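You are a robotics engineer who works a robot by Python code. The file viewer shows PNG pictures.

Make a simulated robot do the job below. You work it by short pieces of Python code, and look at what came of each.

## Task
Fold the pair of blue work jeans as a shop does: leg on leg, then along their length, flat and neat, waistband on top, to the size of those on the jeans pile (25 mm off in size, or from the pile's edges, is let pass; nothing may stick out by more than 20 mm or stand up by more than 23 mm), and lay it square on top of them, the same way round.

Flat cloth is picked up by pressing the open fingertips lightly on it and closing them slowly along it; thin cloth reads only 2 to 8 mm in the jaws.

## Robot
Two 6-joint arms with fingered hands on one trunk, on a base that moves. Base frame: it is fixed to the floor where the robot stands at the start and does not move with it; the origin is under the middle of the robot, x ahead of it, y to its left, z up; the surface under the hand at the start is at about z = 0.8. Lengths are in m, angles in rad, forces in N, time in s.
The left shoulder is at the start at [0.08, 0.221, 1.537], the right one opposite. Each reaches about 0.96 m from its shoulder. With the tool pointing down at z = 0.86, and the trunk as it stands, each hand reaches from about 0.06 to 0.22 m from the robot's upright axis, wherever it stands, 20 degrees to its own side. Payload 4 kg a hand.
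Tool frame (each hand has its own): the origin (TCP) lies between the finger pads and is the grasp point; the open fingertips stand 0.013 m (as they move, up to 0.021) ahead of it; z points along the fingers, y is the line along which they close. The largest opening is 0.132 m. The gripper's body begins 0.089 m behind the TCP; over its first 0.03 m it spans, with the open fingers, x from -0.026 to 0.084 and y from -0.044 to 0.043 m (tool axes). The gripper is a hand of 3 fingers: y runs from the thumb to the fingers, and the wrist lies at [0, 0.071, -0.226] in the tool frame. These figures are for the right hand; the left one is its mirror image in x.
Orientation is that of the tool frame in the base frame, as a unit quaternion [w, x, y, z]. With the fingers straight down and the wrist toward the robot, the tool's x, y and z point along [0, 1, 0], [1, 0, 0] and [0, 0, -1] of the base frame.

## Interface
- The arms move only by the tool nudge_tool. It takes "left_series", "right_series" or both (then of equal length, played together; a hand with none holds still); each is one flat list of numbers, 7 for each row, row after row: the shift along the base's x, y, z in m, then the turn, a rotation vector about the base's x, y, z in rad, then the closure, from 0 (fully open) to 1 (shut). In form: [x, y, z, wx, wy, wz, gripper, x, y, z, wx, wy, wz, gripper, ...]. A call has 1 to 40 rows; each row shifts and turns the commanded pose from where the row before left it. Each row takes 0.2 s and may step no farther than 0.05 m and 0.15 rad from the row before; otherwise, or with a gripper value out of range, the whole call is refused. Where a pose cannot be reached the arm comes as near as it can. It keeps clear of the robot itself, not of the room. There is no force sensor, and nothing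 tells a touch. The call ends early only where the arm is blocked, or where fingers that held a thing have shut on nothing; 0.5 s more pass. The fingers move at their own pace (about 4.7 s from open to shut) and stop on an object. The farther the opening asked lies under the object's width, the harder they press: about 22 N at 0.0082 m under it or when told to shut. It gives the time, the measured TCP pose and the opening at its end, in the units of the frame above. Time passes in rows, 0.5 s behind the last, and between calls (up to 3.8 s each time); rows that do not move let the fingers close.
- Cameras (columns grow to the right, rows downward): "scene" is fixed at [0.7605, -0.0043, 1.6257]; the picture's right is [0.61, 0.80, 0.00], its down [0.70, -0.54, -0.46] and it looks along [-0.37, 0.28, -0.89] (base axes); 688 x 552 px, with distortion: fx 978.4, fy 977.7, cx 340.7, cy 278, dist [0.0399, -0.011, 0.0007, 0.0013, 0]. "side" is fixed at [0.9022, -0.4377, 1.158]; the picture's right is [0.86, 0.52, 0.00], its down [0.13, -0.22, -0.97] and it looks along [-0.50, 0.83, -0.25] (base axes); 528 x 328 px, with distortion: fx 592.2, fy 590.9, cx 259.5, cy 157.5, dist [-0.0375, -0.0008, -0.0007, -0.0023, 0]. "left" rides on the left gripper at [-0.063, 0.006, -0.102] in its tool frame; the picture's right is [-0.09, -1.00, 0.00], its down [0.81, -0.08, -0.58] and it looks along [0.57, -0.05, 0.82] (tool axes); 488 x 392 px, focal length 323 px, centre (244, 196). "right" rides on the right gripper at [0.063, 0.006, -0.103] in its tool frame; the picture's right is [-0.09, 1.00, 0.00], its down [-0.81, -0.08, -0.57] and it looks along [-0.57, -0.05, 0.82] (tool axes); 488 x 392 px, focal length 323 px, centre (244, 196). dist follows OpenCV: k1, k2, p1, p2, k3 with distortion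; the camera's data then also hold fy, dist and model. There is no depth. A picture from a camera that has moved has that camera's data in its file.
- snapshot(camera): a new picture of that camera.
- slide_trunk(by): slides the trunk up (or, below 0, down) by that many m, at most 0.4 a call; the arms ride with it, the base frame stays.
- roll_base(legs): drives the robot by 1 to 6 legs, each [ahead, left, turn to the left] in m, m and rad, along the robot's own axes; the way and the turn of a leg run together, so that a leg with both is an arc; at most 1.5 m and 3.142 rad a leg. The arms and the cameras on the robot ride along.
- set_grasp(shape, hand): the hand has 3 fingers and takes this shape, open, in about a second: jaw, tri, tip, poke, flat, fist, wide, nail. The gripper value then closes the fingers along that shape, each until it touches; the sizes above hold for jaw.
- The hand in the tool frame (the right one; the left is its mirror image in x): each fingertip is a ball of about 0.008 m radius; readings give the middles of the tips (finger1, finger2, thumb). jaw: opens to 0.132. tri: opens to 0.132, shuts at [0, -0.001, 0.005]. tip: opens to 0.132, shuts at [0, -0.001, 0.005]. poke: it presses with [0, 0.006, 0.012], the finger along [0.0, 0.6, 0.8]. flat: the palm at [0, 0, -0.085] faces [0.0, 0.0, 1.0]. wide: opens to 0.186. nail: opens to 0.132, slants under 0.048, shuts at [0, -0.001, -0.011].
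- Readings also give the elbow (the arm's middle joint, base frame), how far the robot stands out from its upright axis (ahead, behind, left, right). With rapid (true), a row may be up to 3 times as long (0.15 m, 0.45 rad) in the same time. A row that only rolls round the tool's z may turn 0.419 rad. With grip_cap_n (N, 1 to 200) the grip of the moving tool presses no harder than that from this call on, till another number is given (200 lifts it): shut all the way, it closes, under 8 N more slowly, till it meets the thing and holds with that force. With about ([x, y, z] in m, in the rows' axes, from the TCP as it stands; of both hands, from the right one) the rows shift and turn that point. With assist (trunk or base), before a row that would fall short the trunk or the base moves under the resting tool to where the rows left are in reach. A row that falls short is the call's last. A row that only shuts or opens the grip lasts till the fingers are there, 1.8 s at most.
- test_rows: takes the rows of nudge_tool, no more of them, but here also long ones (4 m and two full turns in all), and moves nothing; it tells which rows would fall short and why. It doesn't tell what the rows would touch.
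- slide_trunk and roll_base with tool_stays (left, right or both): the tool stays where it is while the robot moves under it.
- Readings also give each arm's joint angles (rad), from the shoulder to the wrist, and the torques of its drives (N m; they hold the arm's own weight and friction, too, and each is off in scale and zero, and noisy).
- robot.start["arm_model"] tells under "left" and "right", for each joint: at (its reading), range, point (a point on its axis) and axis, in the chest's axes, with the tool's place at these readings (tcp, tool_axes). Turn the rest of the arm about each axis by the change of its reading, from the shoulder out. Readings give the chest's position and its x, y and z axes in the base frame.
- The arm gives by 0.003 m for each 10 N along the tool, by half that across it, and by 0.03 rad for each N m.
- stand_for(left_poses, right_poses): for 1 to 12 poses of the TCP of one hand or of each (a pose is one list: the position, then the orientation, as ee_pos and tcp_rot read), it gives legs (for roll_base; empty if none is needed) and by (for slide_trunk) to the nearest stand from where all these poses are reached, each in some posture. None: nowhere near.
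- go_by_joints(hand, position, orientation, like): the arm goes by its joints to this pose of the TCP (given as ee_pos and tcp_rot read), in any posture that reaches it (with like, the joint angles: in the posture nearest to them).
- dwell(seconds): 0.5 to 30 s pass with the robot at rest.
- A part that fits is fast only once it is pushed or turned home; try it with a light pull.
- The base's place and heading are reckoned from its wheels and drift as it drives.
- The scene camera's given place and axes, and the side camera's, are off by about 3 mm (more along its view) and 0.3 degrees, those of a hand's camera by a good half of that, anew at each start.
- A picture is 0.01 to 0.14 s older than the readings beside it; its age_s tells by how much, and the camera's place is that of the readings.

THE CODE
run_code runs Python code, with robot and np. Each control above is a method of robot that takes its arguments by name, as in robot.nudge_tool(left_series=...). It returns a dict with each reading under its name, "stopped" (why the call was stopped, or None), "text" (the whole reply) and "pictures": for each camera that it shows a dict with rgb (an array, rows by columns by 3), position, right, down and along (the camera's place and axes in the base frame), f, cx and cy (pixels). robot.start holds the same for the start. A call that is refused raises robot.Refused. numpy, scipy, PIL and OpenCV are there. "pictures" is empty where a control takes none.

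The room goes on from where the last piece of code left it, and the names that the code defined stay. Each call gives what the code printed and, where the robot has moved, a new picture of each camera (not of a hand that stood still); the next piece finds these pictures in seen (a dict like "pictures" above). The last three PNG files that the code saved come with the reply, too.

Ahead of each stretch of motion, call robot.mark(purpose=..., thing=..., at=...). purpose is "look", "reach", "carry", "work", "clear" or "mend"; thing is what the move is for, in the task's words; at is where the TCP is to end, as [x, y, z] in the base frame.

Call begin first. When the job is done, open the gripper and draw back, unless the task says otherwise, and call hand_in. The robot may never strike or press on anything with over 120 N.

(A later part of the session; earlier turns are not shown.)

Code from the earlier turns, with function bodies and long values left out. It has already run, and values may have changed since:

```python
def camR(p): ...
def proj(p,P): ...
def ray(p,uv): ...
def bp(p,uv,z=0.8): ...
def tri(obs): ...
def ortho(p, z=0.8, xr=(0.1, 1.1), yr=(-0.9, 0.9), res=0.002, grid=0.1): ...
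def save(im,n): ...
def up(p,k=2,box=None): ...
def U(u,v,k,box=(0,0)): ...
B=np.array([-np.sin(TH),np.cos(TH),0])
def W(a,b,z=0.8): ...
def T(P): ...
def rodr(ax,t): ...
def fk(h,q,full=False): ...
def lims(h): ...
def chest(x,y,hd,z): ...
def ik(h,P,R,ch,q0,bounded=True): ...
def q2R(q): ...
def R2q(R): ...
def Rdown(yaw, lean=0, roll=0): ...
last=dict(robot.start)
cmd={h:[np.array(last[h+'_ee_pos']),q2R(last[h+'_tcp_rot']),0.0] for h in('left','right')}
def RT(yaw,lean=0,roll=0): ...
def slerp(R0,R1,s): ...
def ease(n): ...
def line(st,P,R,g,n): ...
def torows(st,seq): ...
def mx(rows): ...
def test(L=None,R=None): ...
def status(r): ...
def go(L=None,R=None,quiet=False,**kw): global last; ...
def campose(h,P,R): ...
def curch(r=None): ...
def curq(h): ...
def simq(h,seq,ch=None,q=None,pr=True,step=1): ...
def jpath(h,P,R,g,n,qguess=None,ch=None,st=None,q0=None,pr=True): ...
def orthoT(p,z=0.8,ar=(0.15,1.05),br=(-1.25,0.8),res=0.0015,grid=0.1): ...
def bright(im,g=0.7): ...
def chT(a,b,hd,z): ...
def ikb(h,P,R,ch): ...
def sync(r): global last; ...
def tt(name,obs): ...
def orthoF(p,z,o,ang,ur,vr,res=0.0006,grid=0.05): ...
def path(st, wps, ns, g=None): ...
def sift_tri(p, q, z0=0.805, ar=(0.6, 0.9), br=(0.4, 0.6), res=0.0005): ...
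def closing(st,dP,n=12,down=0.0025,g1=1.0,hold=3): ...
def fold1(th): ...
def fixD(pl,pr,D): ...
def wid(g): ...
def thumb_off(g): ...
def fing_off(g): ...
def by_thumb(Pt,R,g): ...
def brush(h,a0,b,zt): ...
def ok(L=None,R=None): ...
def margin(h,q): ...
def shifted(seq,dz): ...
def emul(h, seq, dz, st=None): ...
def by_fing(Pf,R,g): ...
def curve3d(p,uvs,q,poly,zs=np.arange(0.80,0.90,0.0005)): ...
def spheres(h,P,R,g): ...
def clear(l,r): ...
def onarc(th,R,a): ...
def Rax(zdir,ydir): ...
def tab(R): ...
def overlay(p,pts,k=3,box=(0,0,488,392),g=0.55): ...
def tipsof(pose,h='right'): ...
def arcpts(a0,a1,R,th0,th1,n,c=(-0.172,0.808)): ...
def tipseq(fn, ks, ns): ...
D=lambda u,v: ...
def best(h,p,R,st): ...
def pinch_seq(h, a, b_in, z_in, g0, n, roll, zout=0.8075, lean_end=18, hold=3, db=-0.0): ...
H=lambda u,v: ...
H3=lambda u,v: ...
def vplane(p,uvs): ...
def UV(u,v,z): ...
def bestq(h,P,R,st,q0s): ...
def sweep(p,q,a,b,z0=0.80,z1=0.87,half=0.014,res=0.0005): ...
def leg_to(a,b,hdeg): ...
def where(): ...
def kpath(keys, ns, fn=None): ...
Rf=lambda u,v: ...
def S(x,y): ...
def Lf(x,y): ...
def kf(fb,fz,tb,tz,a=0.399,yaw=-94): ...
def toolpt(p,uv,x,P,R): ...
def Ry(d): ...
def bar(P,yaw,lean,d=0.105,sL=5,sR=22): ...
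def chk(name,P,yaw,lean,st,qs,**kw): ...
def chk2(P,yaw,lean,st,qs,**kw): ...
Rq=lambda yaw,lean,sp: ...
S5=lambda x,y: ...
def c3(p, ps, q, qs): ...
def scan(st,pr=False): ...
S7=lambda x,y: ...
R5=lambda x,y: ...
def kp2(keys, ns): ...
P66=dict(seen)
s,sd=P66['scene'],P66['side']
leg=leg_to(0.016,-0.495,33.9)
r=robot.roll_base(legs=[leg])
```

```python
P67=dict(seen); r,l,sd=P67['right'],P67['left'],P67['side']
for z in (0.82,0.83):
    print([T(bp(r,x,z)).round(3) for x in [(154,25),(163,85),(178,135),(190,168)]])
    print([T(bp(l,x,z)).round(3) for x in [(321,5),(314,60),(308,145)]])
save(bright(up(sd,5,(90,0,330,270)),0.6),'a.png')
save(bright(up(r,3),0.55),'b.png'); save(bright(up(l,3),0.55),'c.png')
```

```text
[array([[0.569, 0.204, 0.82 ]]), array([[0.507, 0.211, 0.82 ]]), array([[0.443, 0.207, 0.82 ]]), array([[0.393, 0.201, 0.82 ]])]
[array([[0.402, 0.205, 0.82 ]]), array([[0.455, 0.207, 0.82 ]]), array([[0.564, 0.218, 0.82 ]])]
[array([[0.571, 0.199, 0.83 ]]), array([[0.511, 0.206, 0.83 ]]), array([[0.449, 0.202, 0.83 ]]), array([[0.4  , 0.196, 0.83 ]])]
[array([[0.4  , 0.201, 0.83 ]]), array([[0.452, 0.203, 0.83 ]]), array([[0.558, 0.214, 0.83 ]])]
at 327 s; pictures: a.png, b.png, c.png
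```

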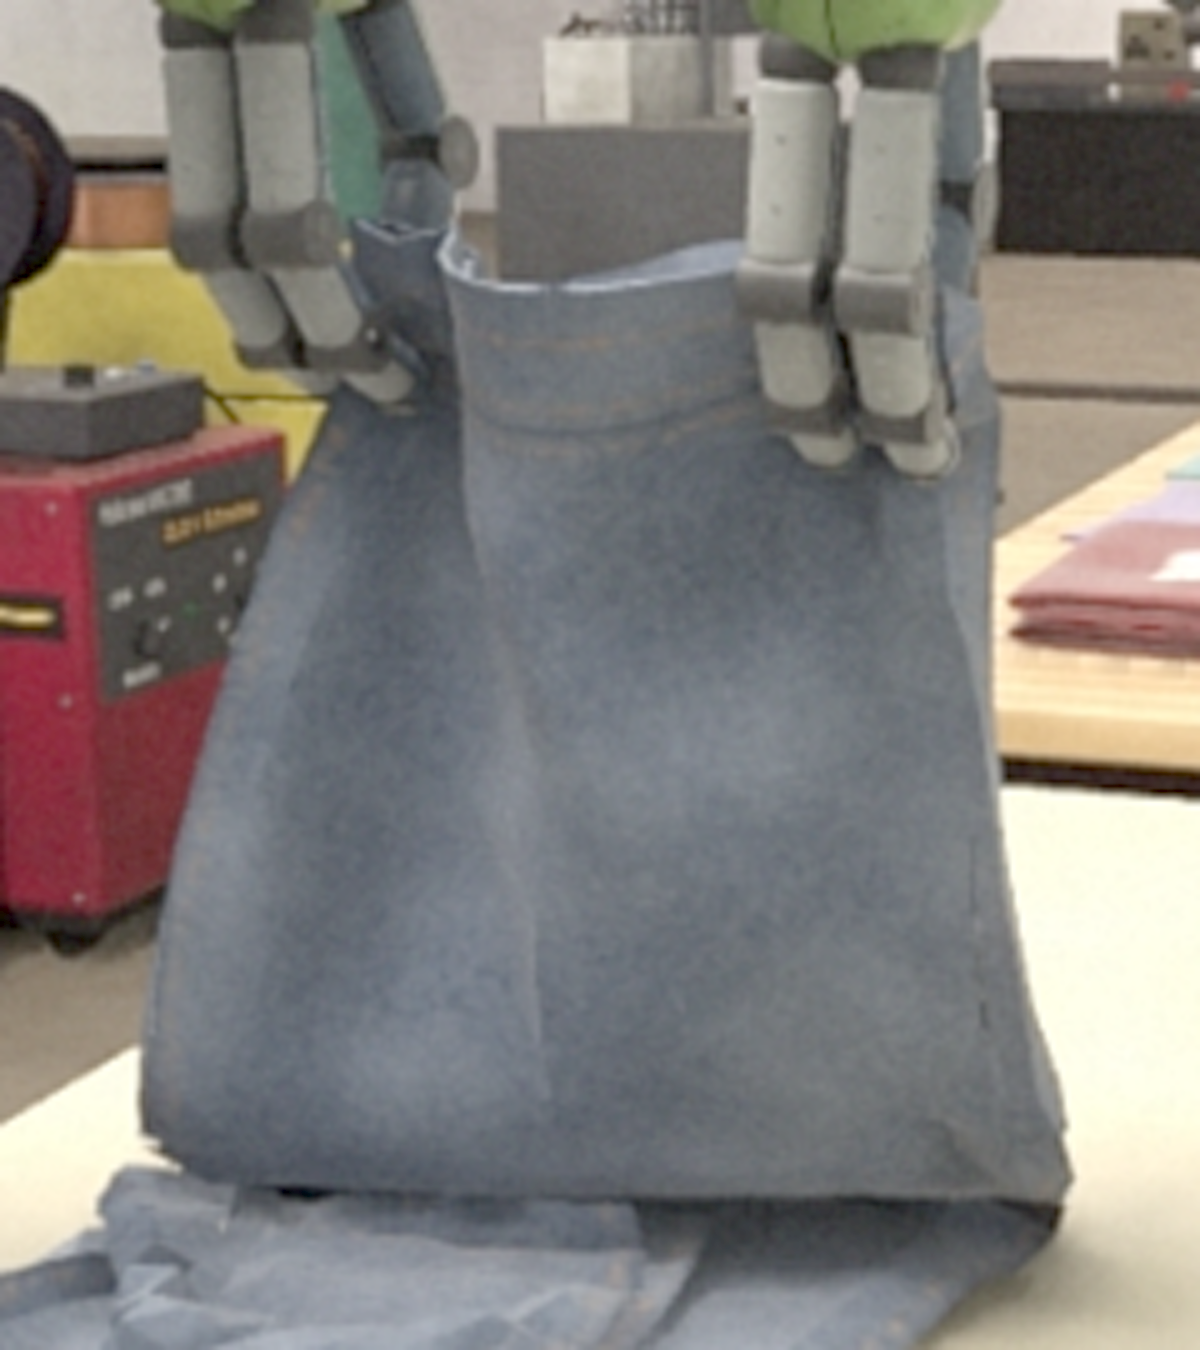

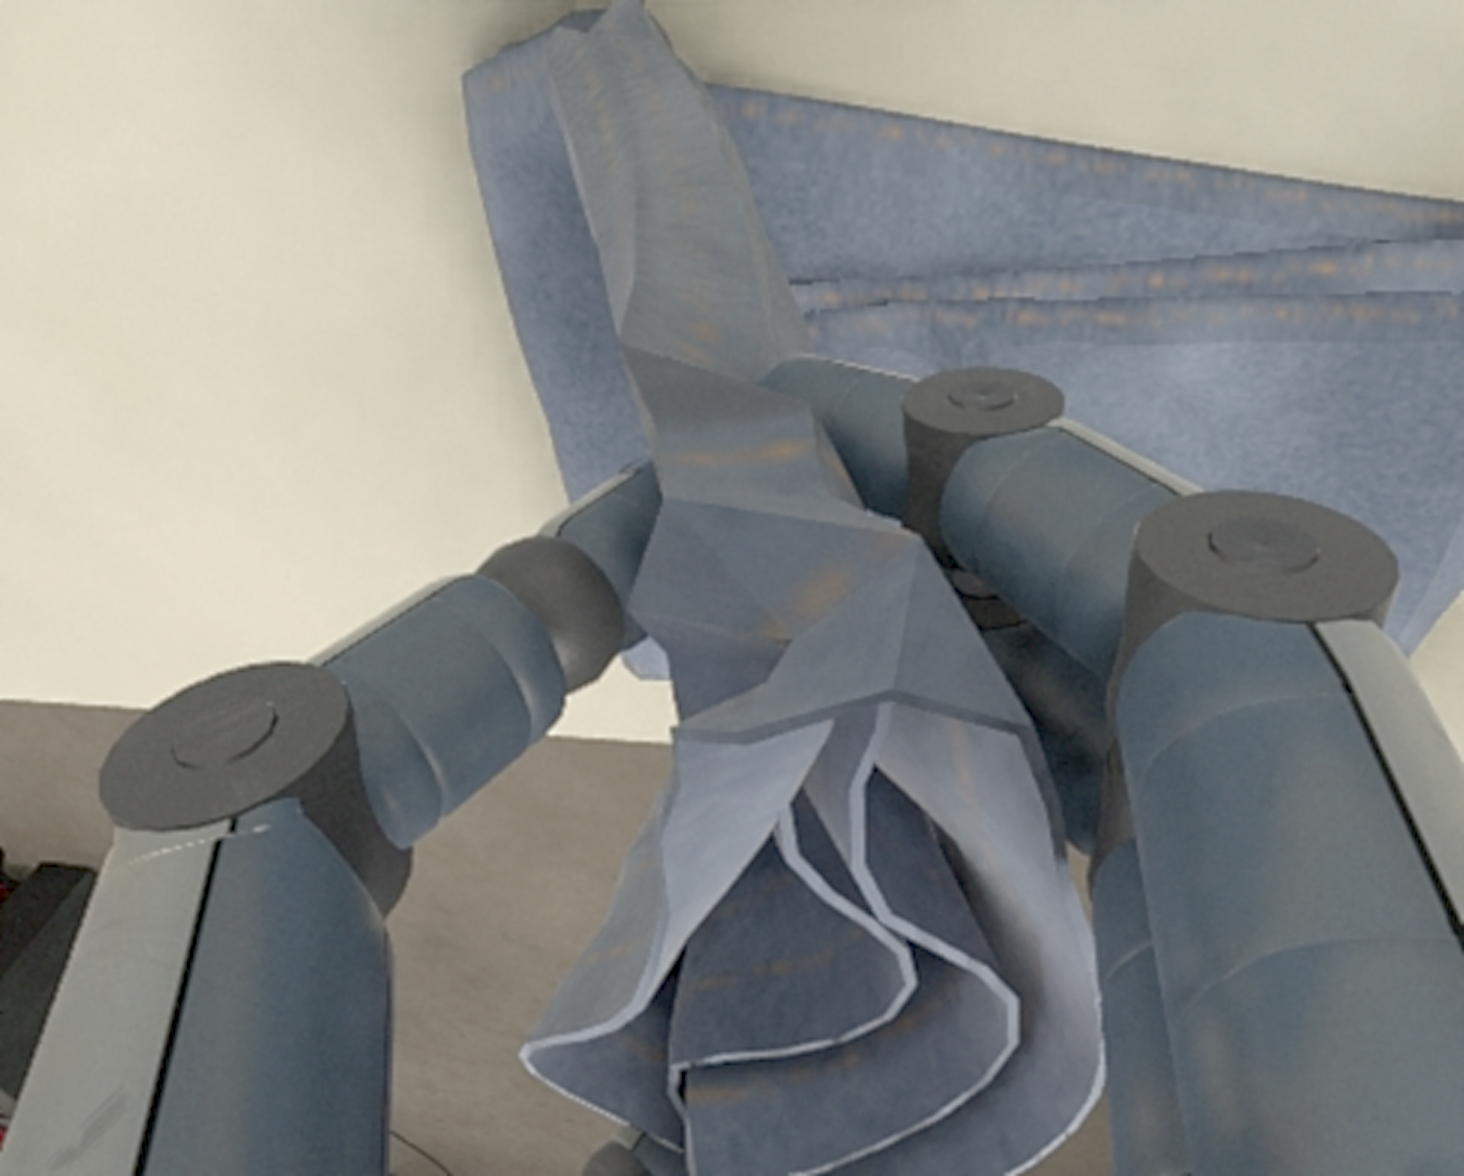

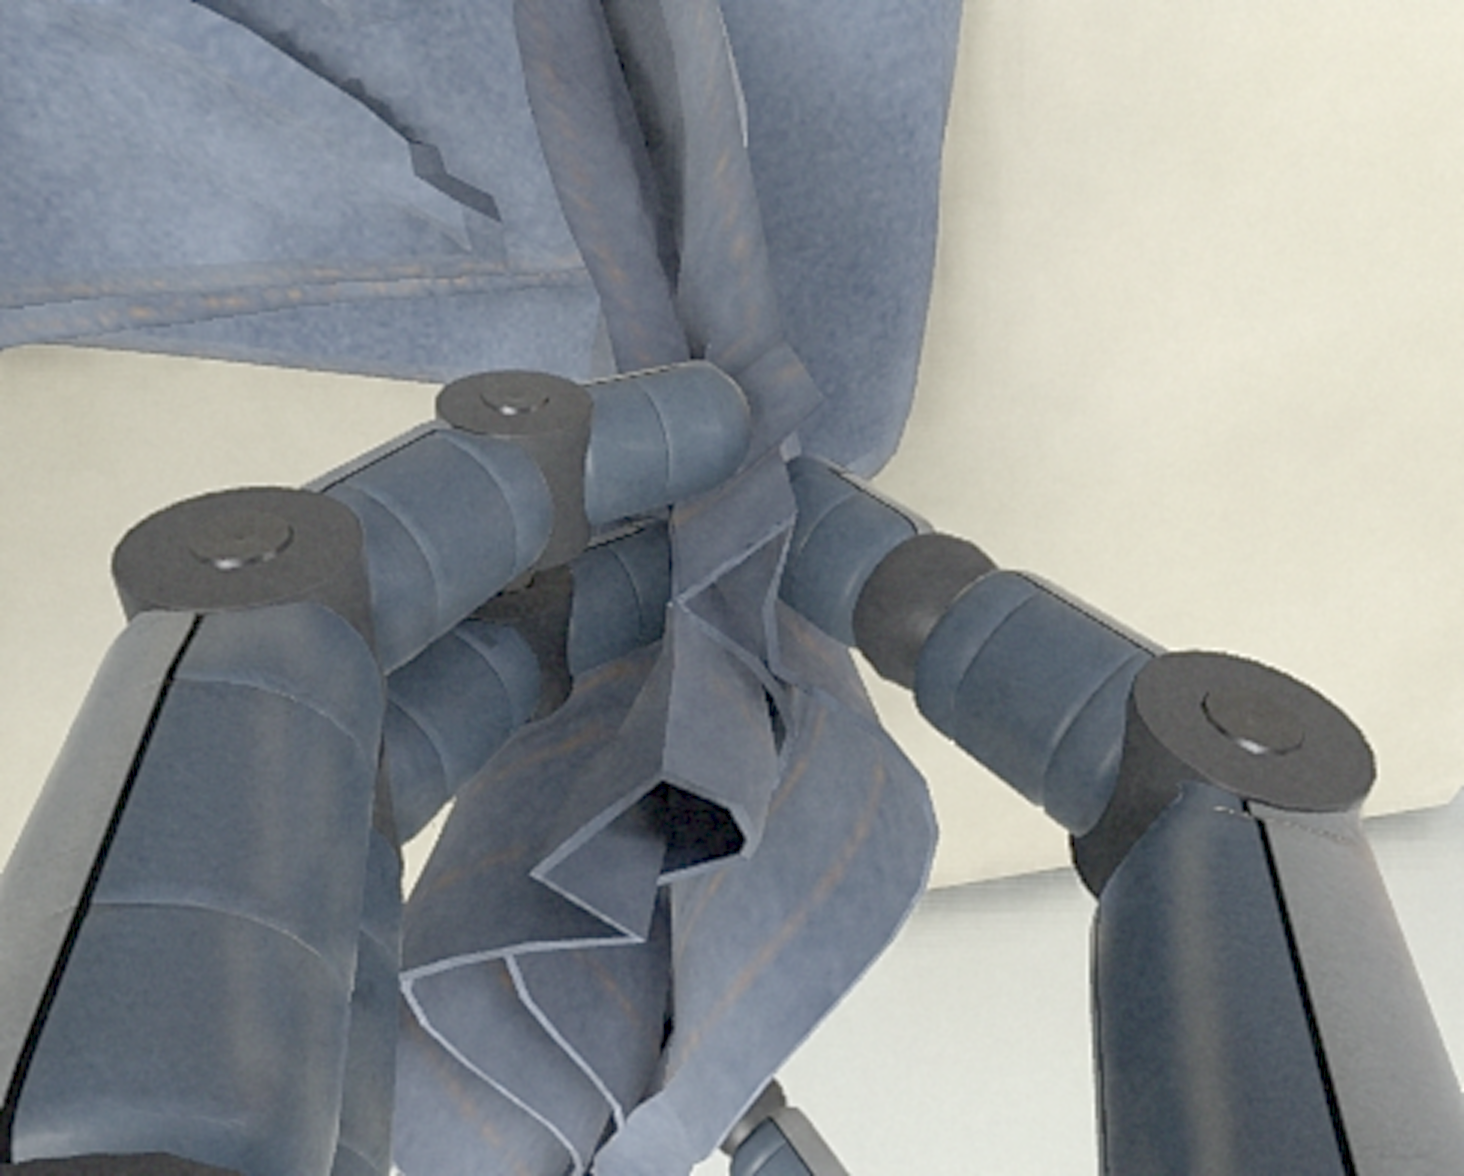

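```python
kL=[(*T(cmd['left'][0]),-93.7,-11,4,1),(0.405,-0.005,1.000,-94,-20,3,1),(0.397,-0.068,0.920,-93,-35,1,1),(0.394,-0.098,0.868,-92,-50,0,1)]
kR=[(*T(cmd['right'][0]),270.3,-11,-4,1),(0.560,-0.012,0.995,271,-20,-3,1),(0.557,-0.070,0.917,272,-35,-1,1),(0.555,-0.098,0.866,273,-50,0,1)]
L=kp2(kL,[5,5,5]); Rr=kp2(kR,[5,5,5])
print(min(clear(l_,r_) for l_,r_ in zip(L,Rr)))
if ok(L,Rr):
    robot.mark(purpose='work',thing='waist fold, lay it again 27 mm shorter',at=[float(x) for x in L[-1][0]])
    go(L,Rr)
    p=robot.snapshot(camera='scene')['pictures']['scene']
    save(bright(orthoT(p,z=0.825,ar=(0.22,0.65),br=(-0.25,0.25),res=0.0005,grid=0.05),0.8),'a.png')
    for h,n in (('left','b.png'),('right','c.png')):
        p=robot.snapshot(camera=h)['pictures'][h]; save(bright(up(p,3),0.55),n)
```

```text
0.029468791780399798
L 15 (np.float64(0.0236), np.float64(0.058))
R 15 (np.float64(0.0219), np.float64(0.057))
every row is in reach
t 331.9 stopped None base [0.1184, -0.4727, 0.811] chest [0.1187, -0.4723, 1.4393]
left abz [ 0.3935 -0.099   0.8694] err [-0.0005 -0.001   0.0014] rot [-0.002  0.002  0.   ] w 0.0068 q [-0.728, 0.194, 0.0, 1.141, -1.548, -1.665, -1.333] 
   tq [-0.19, 10.05, -0.13, 5.91, -1.13, -0.51, -0.21] tips [[-0.0121, 0.007, 0.0035], [0.0118, 0.0093, 0.0047], [-0.0005, -0.0076, 0.0017]]
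right abz [ 0.5545 -0.1004  0.8668] err [-0.0005 -0.0024  0.0008] rot [ 0.003 -0.     0.001] w 0.0061 q [-0.108, 0.337, 0.0, 0.927, 1.801, -0.958, 1.185] 
   tq [-0.24, 22.57, -0.87, 7.09, 0.65, -0.29, 0.0] tips [[0.0122, 0.0087, 0.0048], [-0.0125, 0.0102, 0.0052], [0.0001, -0.01, 0.0032]]
at 332 s; pictures: scene, right, left, side, a.png, b.png, c.png
```

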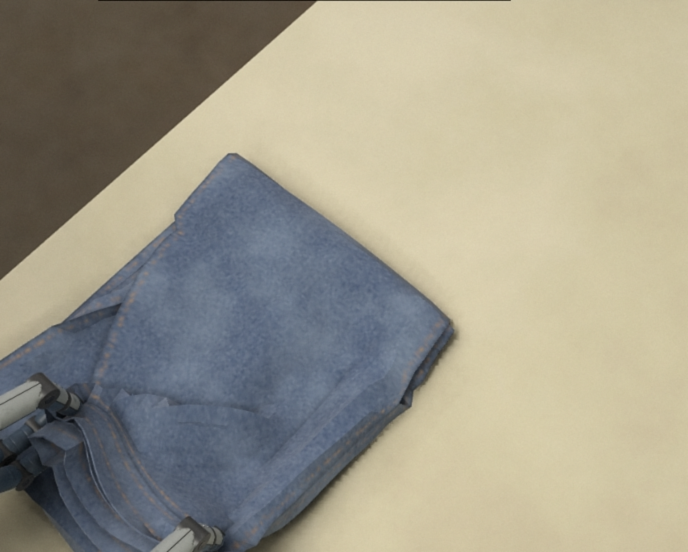

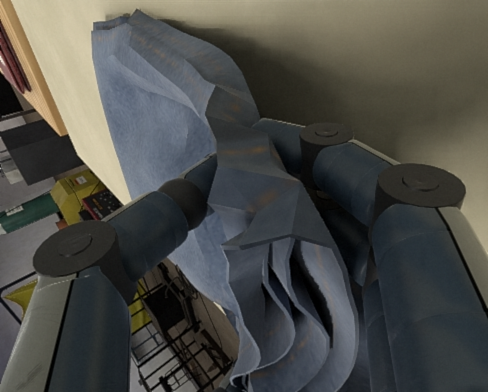

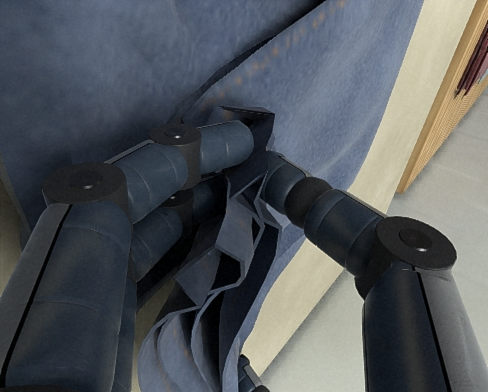

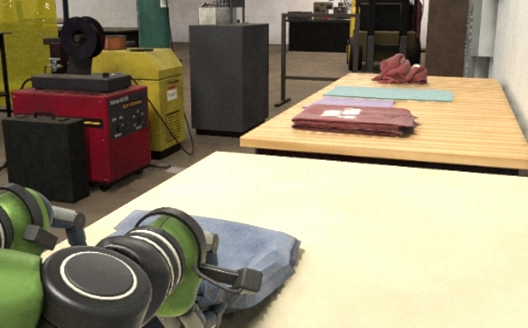

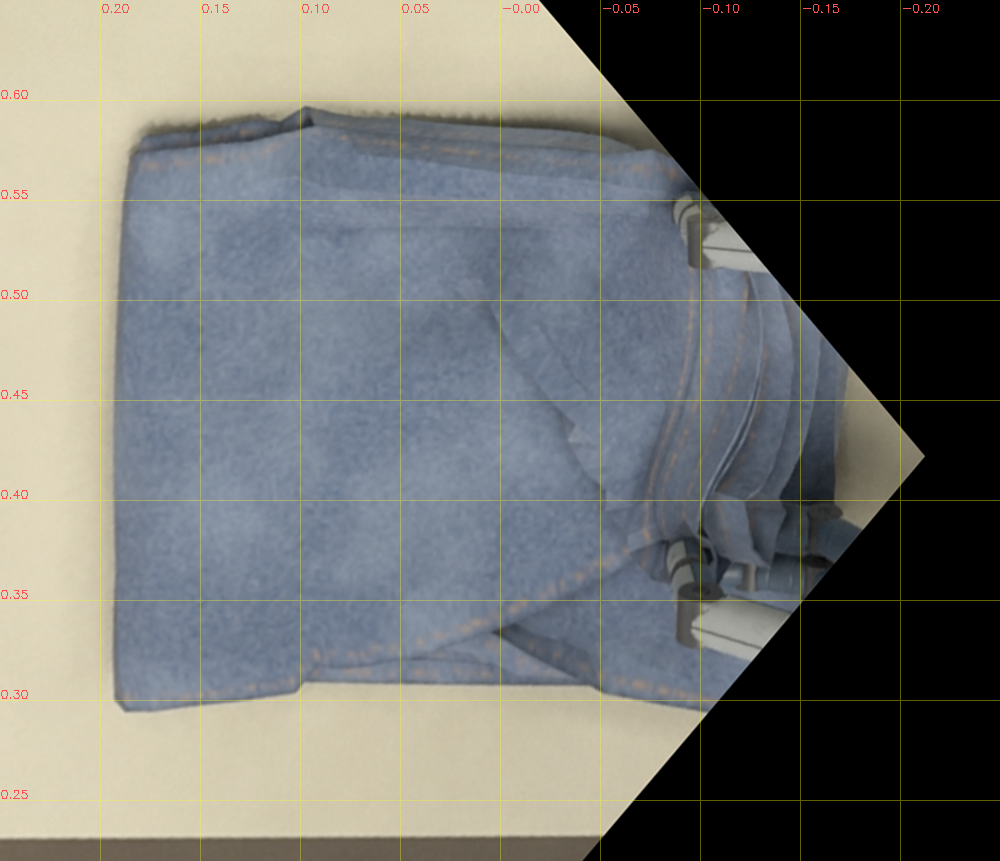

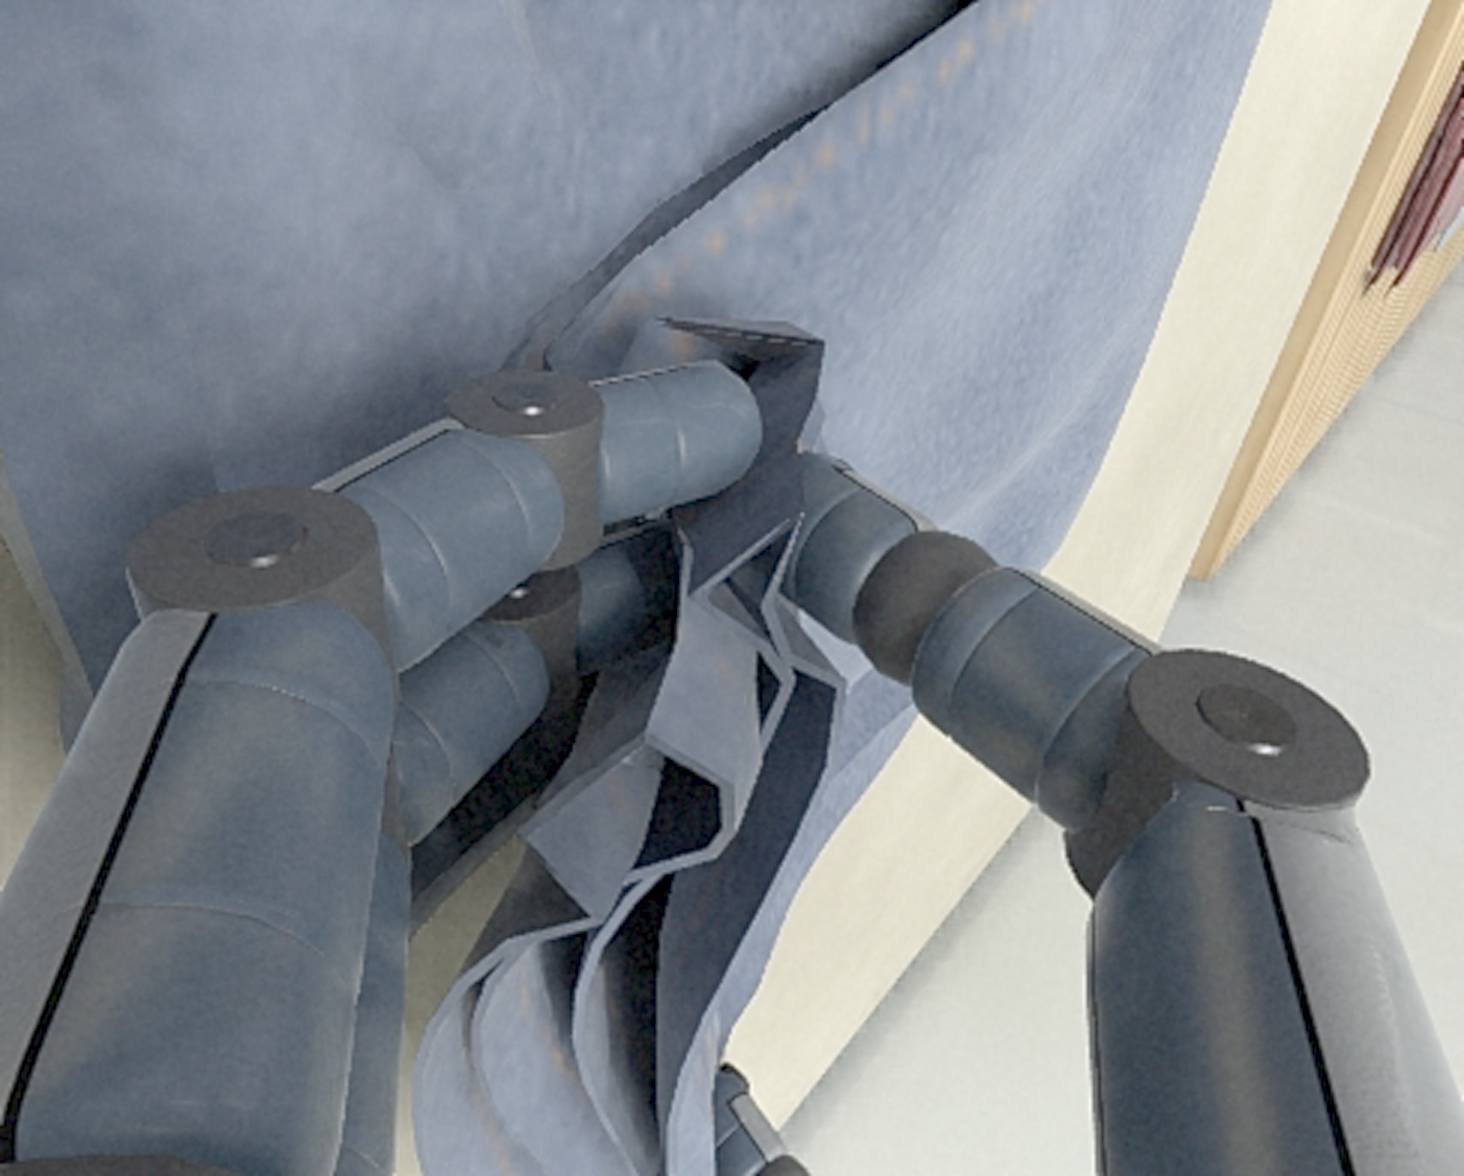

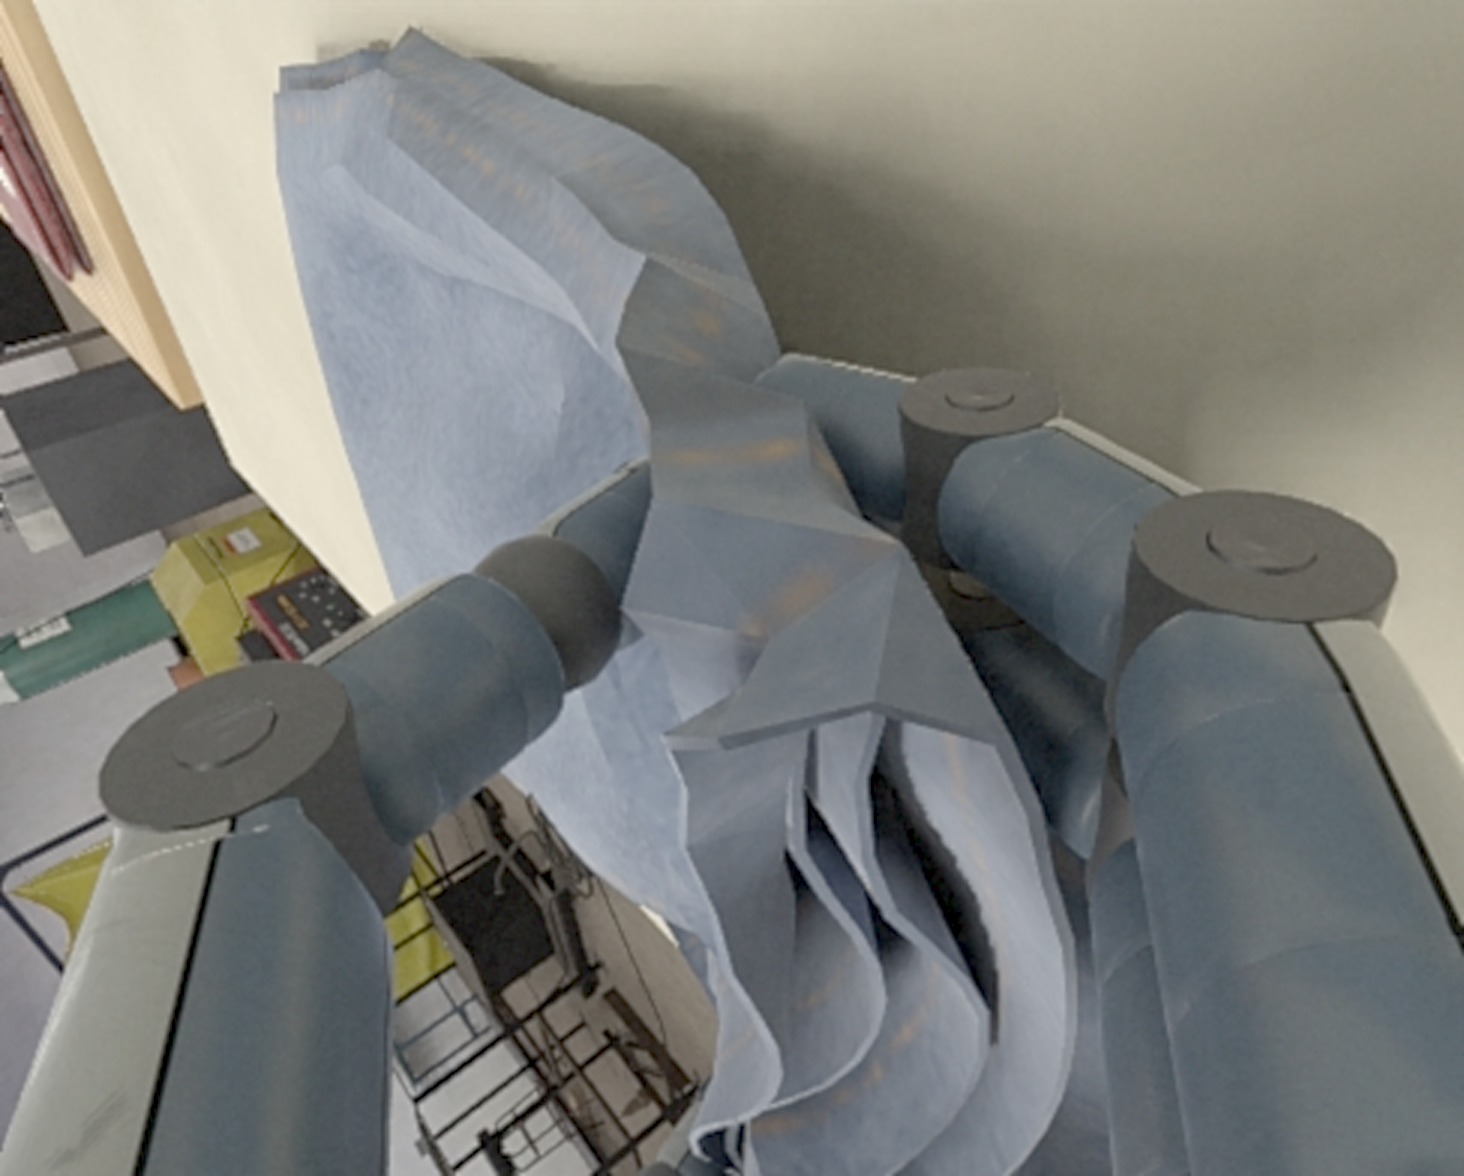

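```python
P68=dict(seen)
kL=[(*T(cmd['left'][0]),-92,-50,0,1),(0.396,-0.092,0.950,-93,-38,1,1),(0.403,-0.030,1.050,-94,-24,3,1),(0.411,0.075,1.118,-94,-13,4,1)]
kR=[(*T(cmd['right'][0]),273,-50,0,1),(0.556,-0.090,0.945,272,-38,-1,1),(0.562,-0.035,1.040,271,-24,-3,1),(0.569,0.060,1.106,270,-15,-4,1)]
L=kp2(kL,[4,4,5]); Rr=kp2(kR,[4,4,5])
print([round(float(np.hypot(T(x[0])[1]-0.185,x[0][2]-0.815)),3) for x in L]); print([round(float(np.hypot(T(x[0])[1]-0.18,x[0][2]-0.815)),3) for x in Rr])
_=simq('right',Rr,step=6)
if ok(L,Rr):
    robot.mark(purpose='mend',thing='waist fold, open it to lay it shorter',at=[float(x) for x in L[-1][0]+0.215*B])
    r=go(L,Rr)
    if not r['stopped']:
        r=robot.roll_base(legs=[leg_to(0.016,-0.487+0.215,34.2)]); sync(r); status(r); where()
```

```text
[0.292, 0.296, 0.301, 0.308, 0.313, 0.315, 0.317, 0.319, 0.32, 0.321, 0.322, 0.323, 0.322]
[0.286, 0.29, 0.294, 0.3, 0.304, 0.307, 0.309, 0.311, 0.313, 0.314, 0.315, 0.316, 0.315]
0 [-0.12  0.33  1.03  1.67 -0.91  1.35] 0.0000
6 [-0.24  0.51  1.34  0.87 -1.04  2.27] 0.0000
12 [-0.38  1.01  0.77  0.63 -1.03  2.45] 0.0000
L 13 (np.float64(0.0327), np.float64(0.067))
R 13 (np.float64(0.0301), np.float64(0.068))
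every row is in reach
t 335.9 stopped None base [0.1184, -0.4727, 0.811] chest [0.119, -0.4699, 1.4393]
left abz [0.4096 0.0753 1.1187] err [-0.0014  0.0003  0.0007] rot [0.005 0.001 0.002] w 0.0068 q [-0.133, 0.459, 0.0, 1.855, -0.73, -1.639, -2.398] 
   tq [-0.62, 15.5, -0.11, 5.99, -0.67, 0.53, -0.11] tips [[-0.0121, 0.007, 0.0035], [0.0118, 0.0094, 0.0043], [-0.0005, -0.0076, 0.0017]]
right abz [0.5692 0.0587 1.1062] err [ 0.0002 -0.0013  0.0002] rot [ 0.004  0.004 -0.001] w 0.0058 q [-0.375, 0.972, 0.0, 0.848, 0.621, -1.061, 2.47] 
   tq [0.88, 35.63, -1.35, 8.86, 0.26, 0.61, -0.03] tips [[0.0116, 0.0099, 0.0043], [-0.0116, 0.0103, 0.0053], [0.0002, -0.0092, 0.0033]]
t 338.4 stopped None base [0.0704, -0.2679, 0.814] chest [0.0743, -0.2629, 1.4393]
left abz [0.4072 0.2894 1.1194] err [0. 0. 0.] rot [0. 0. 0.] w 0.0068 q [-0.129, 0.463, 0.0, 1.854, -0.724, -1.644, -2.402] 
   tq [-0.38, 15.65, 0.03, 5.44, -0.64, 0.62, -0.08] tips [[-0.0121, 0.007, 0.0035], [0.0118, 0.0094, 0.0043], [-0.0005, -0.0076, 0.0017]]
right abz [0.5669 0.2733 1.1064] err [0. 0. 0.] rot [0. 0. 0.] w 0.0058 q [-0.377, 0.974, 0.0, 0.848, 0.614, -1.063, 2.471] 
   tq [0.84, 37.66, -0.1, 9.31, 0.33, 1.04, -0.12] tips [[0.0116, 0.0099, 0.0043], [-0.0116, 0.0103, 0.0053], [0.0002, -0.0092, 0.0033]]
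base [ 0.0117 -0.2767] hd 34.3
at 338 s; pictures: scene, right, left, side
```

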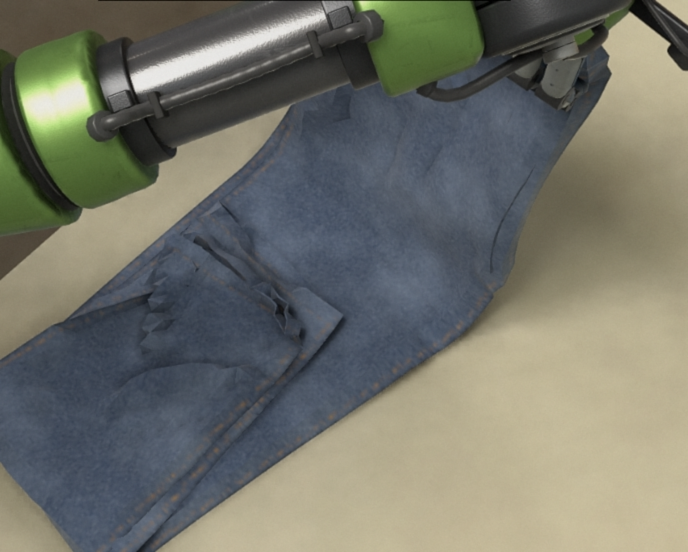

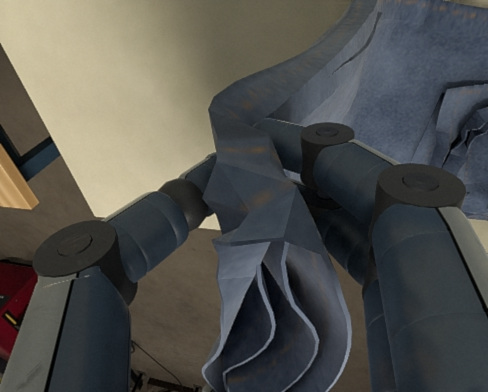

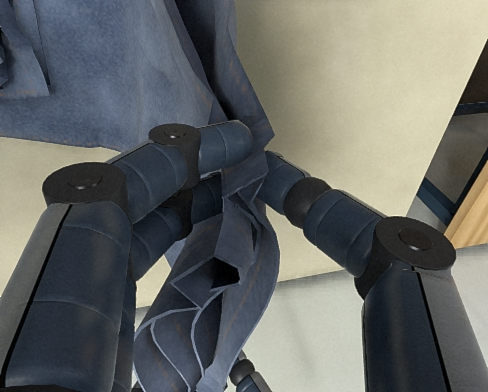

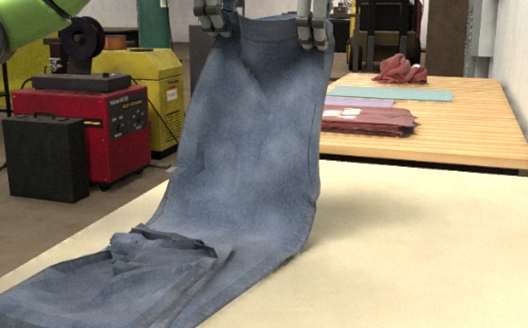

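```python
P69=dict(seen)
save(bright(up(P69['scene'],5,(100,180,360,420)),0.6),'a.png')
save(bright(up(P69['side'],6,(60,190,300,320)),0.7),'b.png')
save(bright(up(P69['right'],6,(368,40,488,180)),0.55),'c.png')
```

```text
at 338 s; pictures: a.png, b.png, c.png
```

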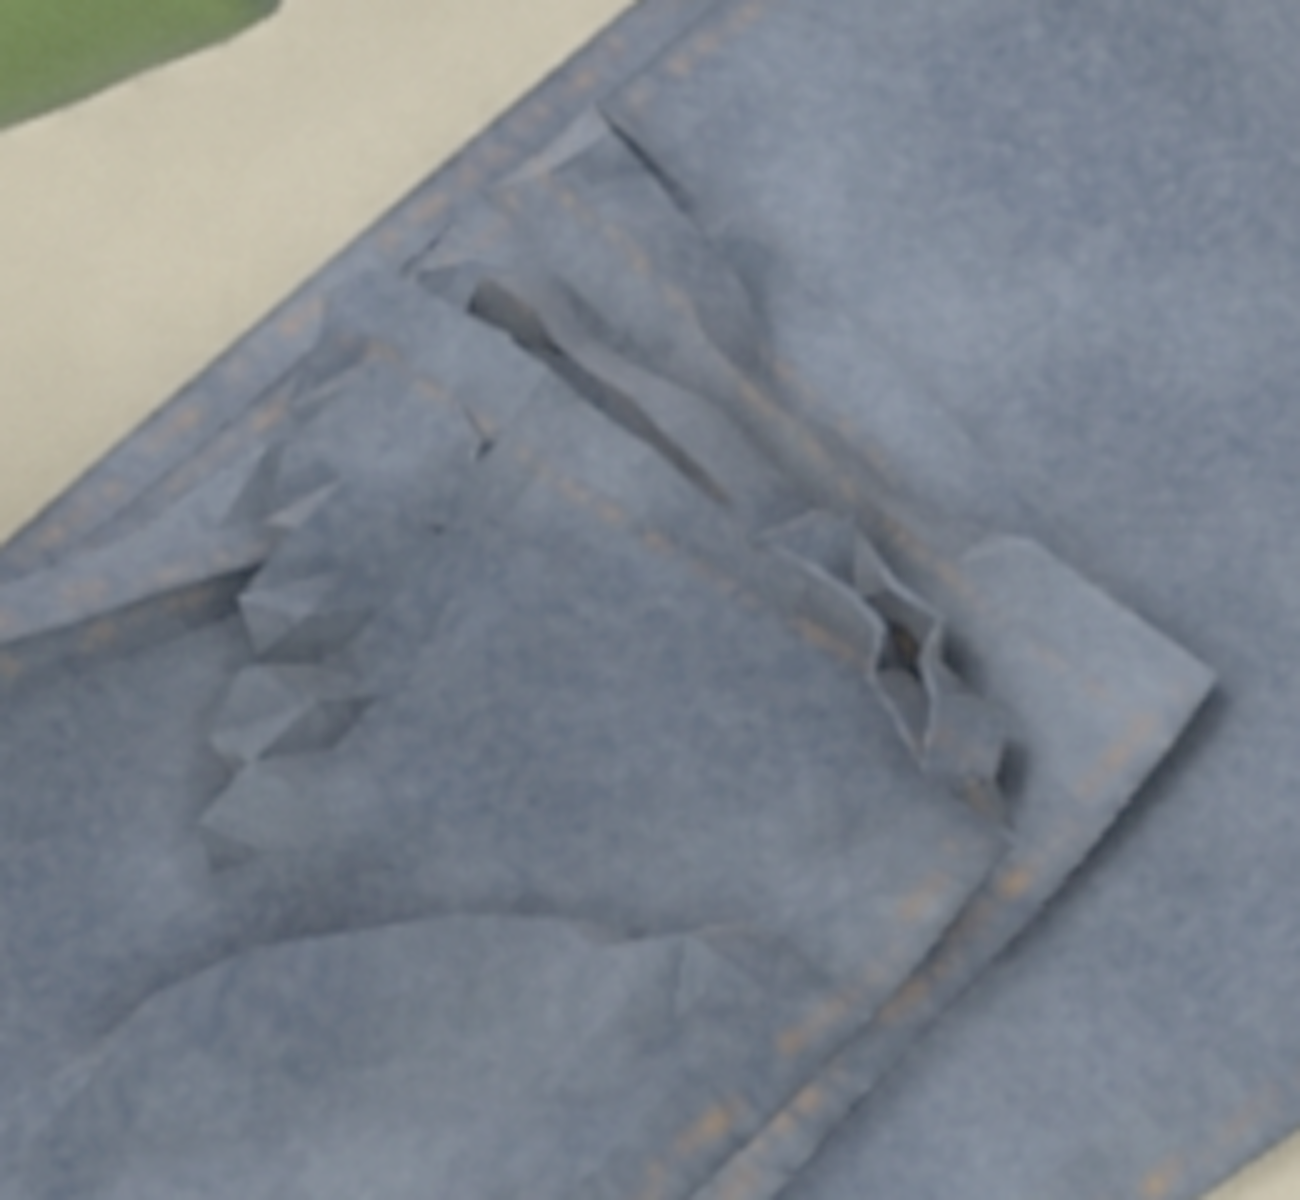

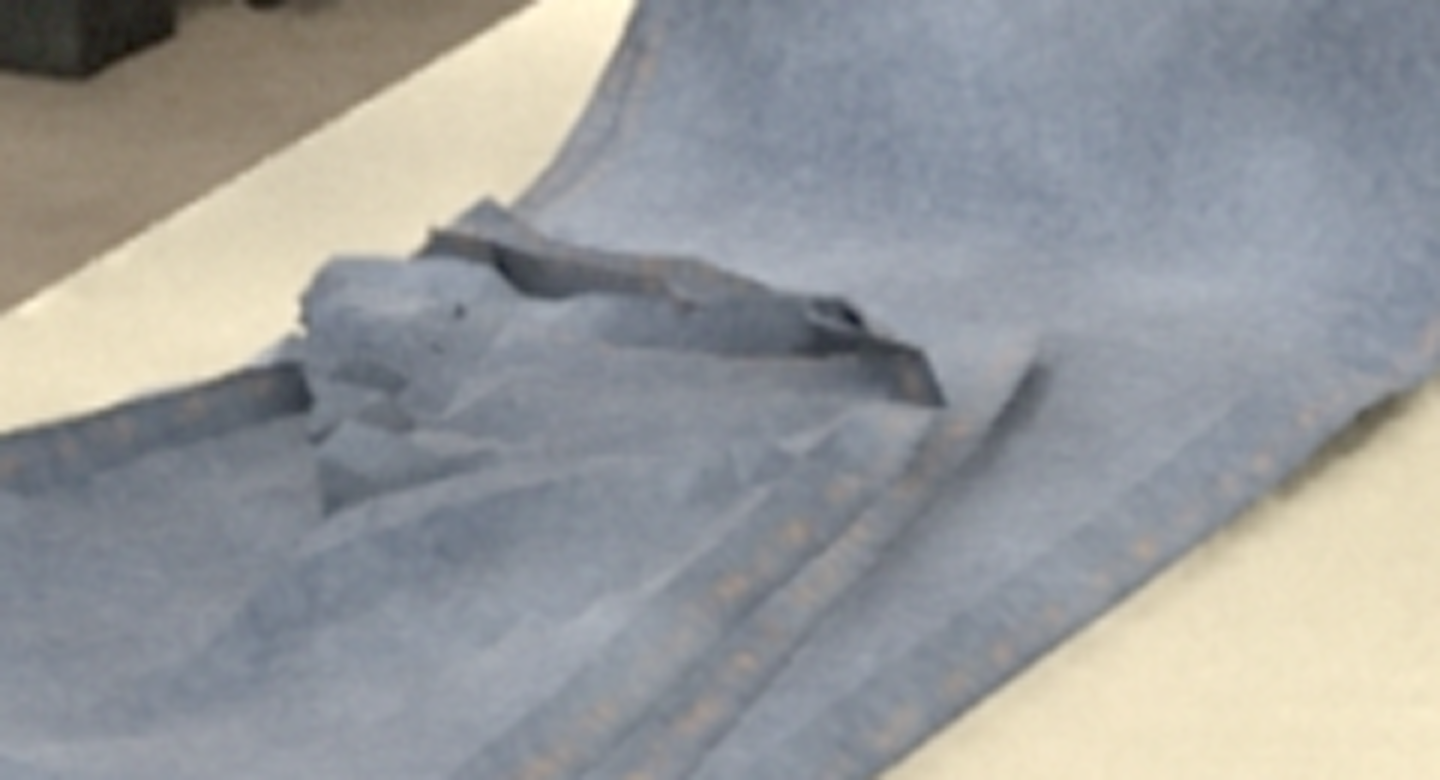

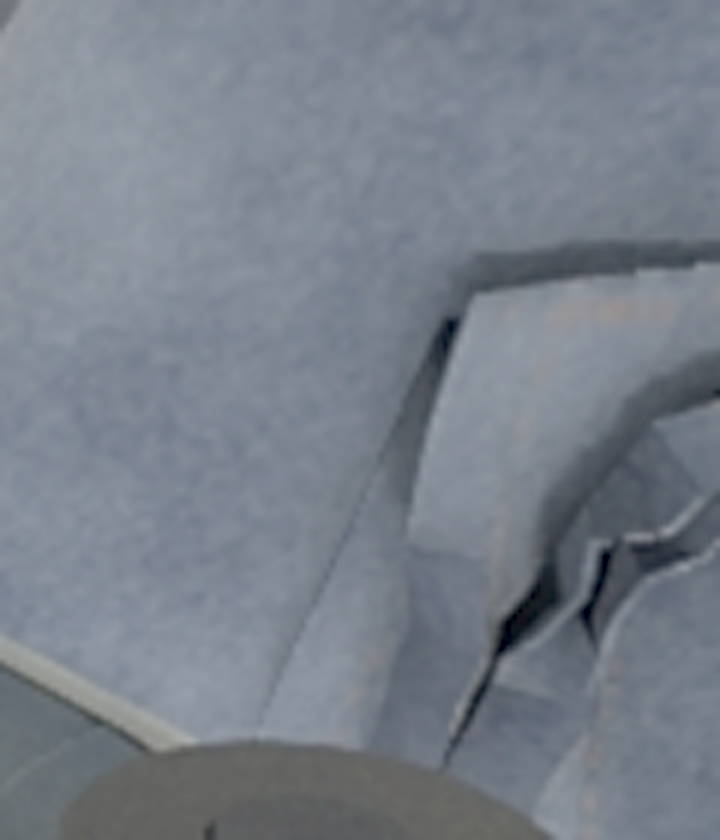

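```python
kL=[(*T(cmd['left'][0]),-93.6,-13,4,1),(0.400,0.290,1.035,-97,-14,4,1)]
kR=[(*T(cmd['right'][0]),270.4,-15,-4,1),(0.557,0.262,1.039,266,-15,-4,1)]
def ez(k0,k1,n): return [(W(*k[:3]),Rq(*k[3:6]),float(k[6])) for k in [np.array(k0)+(np.array(k1)-np.array(k0))*s for s in ease(n)]]
L=ez(*kL,6); Rr=ez(*kR,6); print(min(clear(l_,r_) for l_,r_ in zip(L,Rr)))
if ok(L,Rr):
    robot.mark(purpose='work',thing='waist fold, lay it again 27 mm shorter',at=[float(x) for x in L[-1][0]-0.205*B])
    r=go(L,Rr)
    sd=robot.snapshot(camera='side')['pictures']['side']; save(bright(up(sd,3),0.7),'a.png')
    if not r['stopped']:
        x=T(np.r_[last['robot x, y, heading'][:2],0])
        r=robot.roll_base(legs=[leg_to(x[0],x[1]-0.203,34.3)]); sync(r); status(r); where()
```

```text
0.04061023580445698
L 6 (np.float64(0.0176), np.float64(0.013))
R 6 (np.float64(0.0144), np.float64(0.016))
every row is in reach
t 341.8 stopped None base [0.0704, -0.268, 0.814] chest [0.0739, -0.2623, 1.4393]
left abz [0.4008 0.2892 1.0348] err [ 0.0008 -0.0008 -0.0002] rot [-0.002 -0.002 -0.002] w 0.0065 q [-0.119, 0.314, 0.0, 1.798, -0.693, -1.44, -2.313] 
   tq [-0.92, 14.04, -0.1, 6.49, -0.73, 0.34, -0.1] tips [[-0.0121, 0.007, 0.0035], [0.0118, 0.0094, 0.0043], [-0.0005, -0.0076, 0.0017]]
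right abz [0.5566 0.2626 1.0382] err [-0.0004  0.0006 -0.0008] rot [-0.005 -0.002  0.001] w 0.0058 q [-0.393, 0.859, 0.0, 0.873, 0.581, -0.942, 2.498] 
   tq [1.4, 35.67, -0.26, 7.94, 0.22, 0.64, -0.17] tips [[0.0116, 0.0099, 0.0043], [-0.0116, 0.0103, 0.0053], [0.0002, -0.0092, 0.0033]]
t 344.2 stopped None base [0.119, -0.462, 0.813] chest [0.1179, -0.4569, 1.4393]
left abz [0.4039 0.0886 1.0342] err [0. 0. 0.] rot [0. 0. 0.] w 0.0065 q [-0.119, 0.316, 0.0, 1.796, -0.693, -1.438, -2.311] 
   tq [-0.49, 13.62, -0.05, 6.85, -0.58, 0.38, -0.18] tips [[-0.0121, 0.007, 0.0035], [0.0118, 0.0094, 0.0043], [-0.0005, -0.0076, 0.0017]]
right abz [0.5596 0.0616 1.0377] err [0. 0. 0.] rot [0. 0. 0.] w 0.0058 q [-0.393, 0.859, 0.0, 0.871, 0.581, -0.941, 2.496] 
   tq [0.87, 34.24, 0.25, 8.95, 0.21, 0.51, -0.13] tips [[0.0122, 0.0098, 0.0049], [-0.0116, 0.0103, 0.0053], [0.0002, -0.0092, 0.0033]]
base [ 0.0178 -0.4767] hd 34.3
at 344 s; pictures: scene, right, left, side, a.png
```

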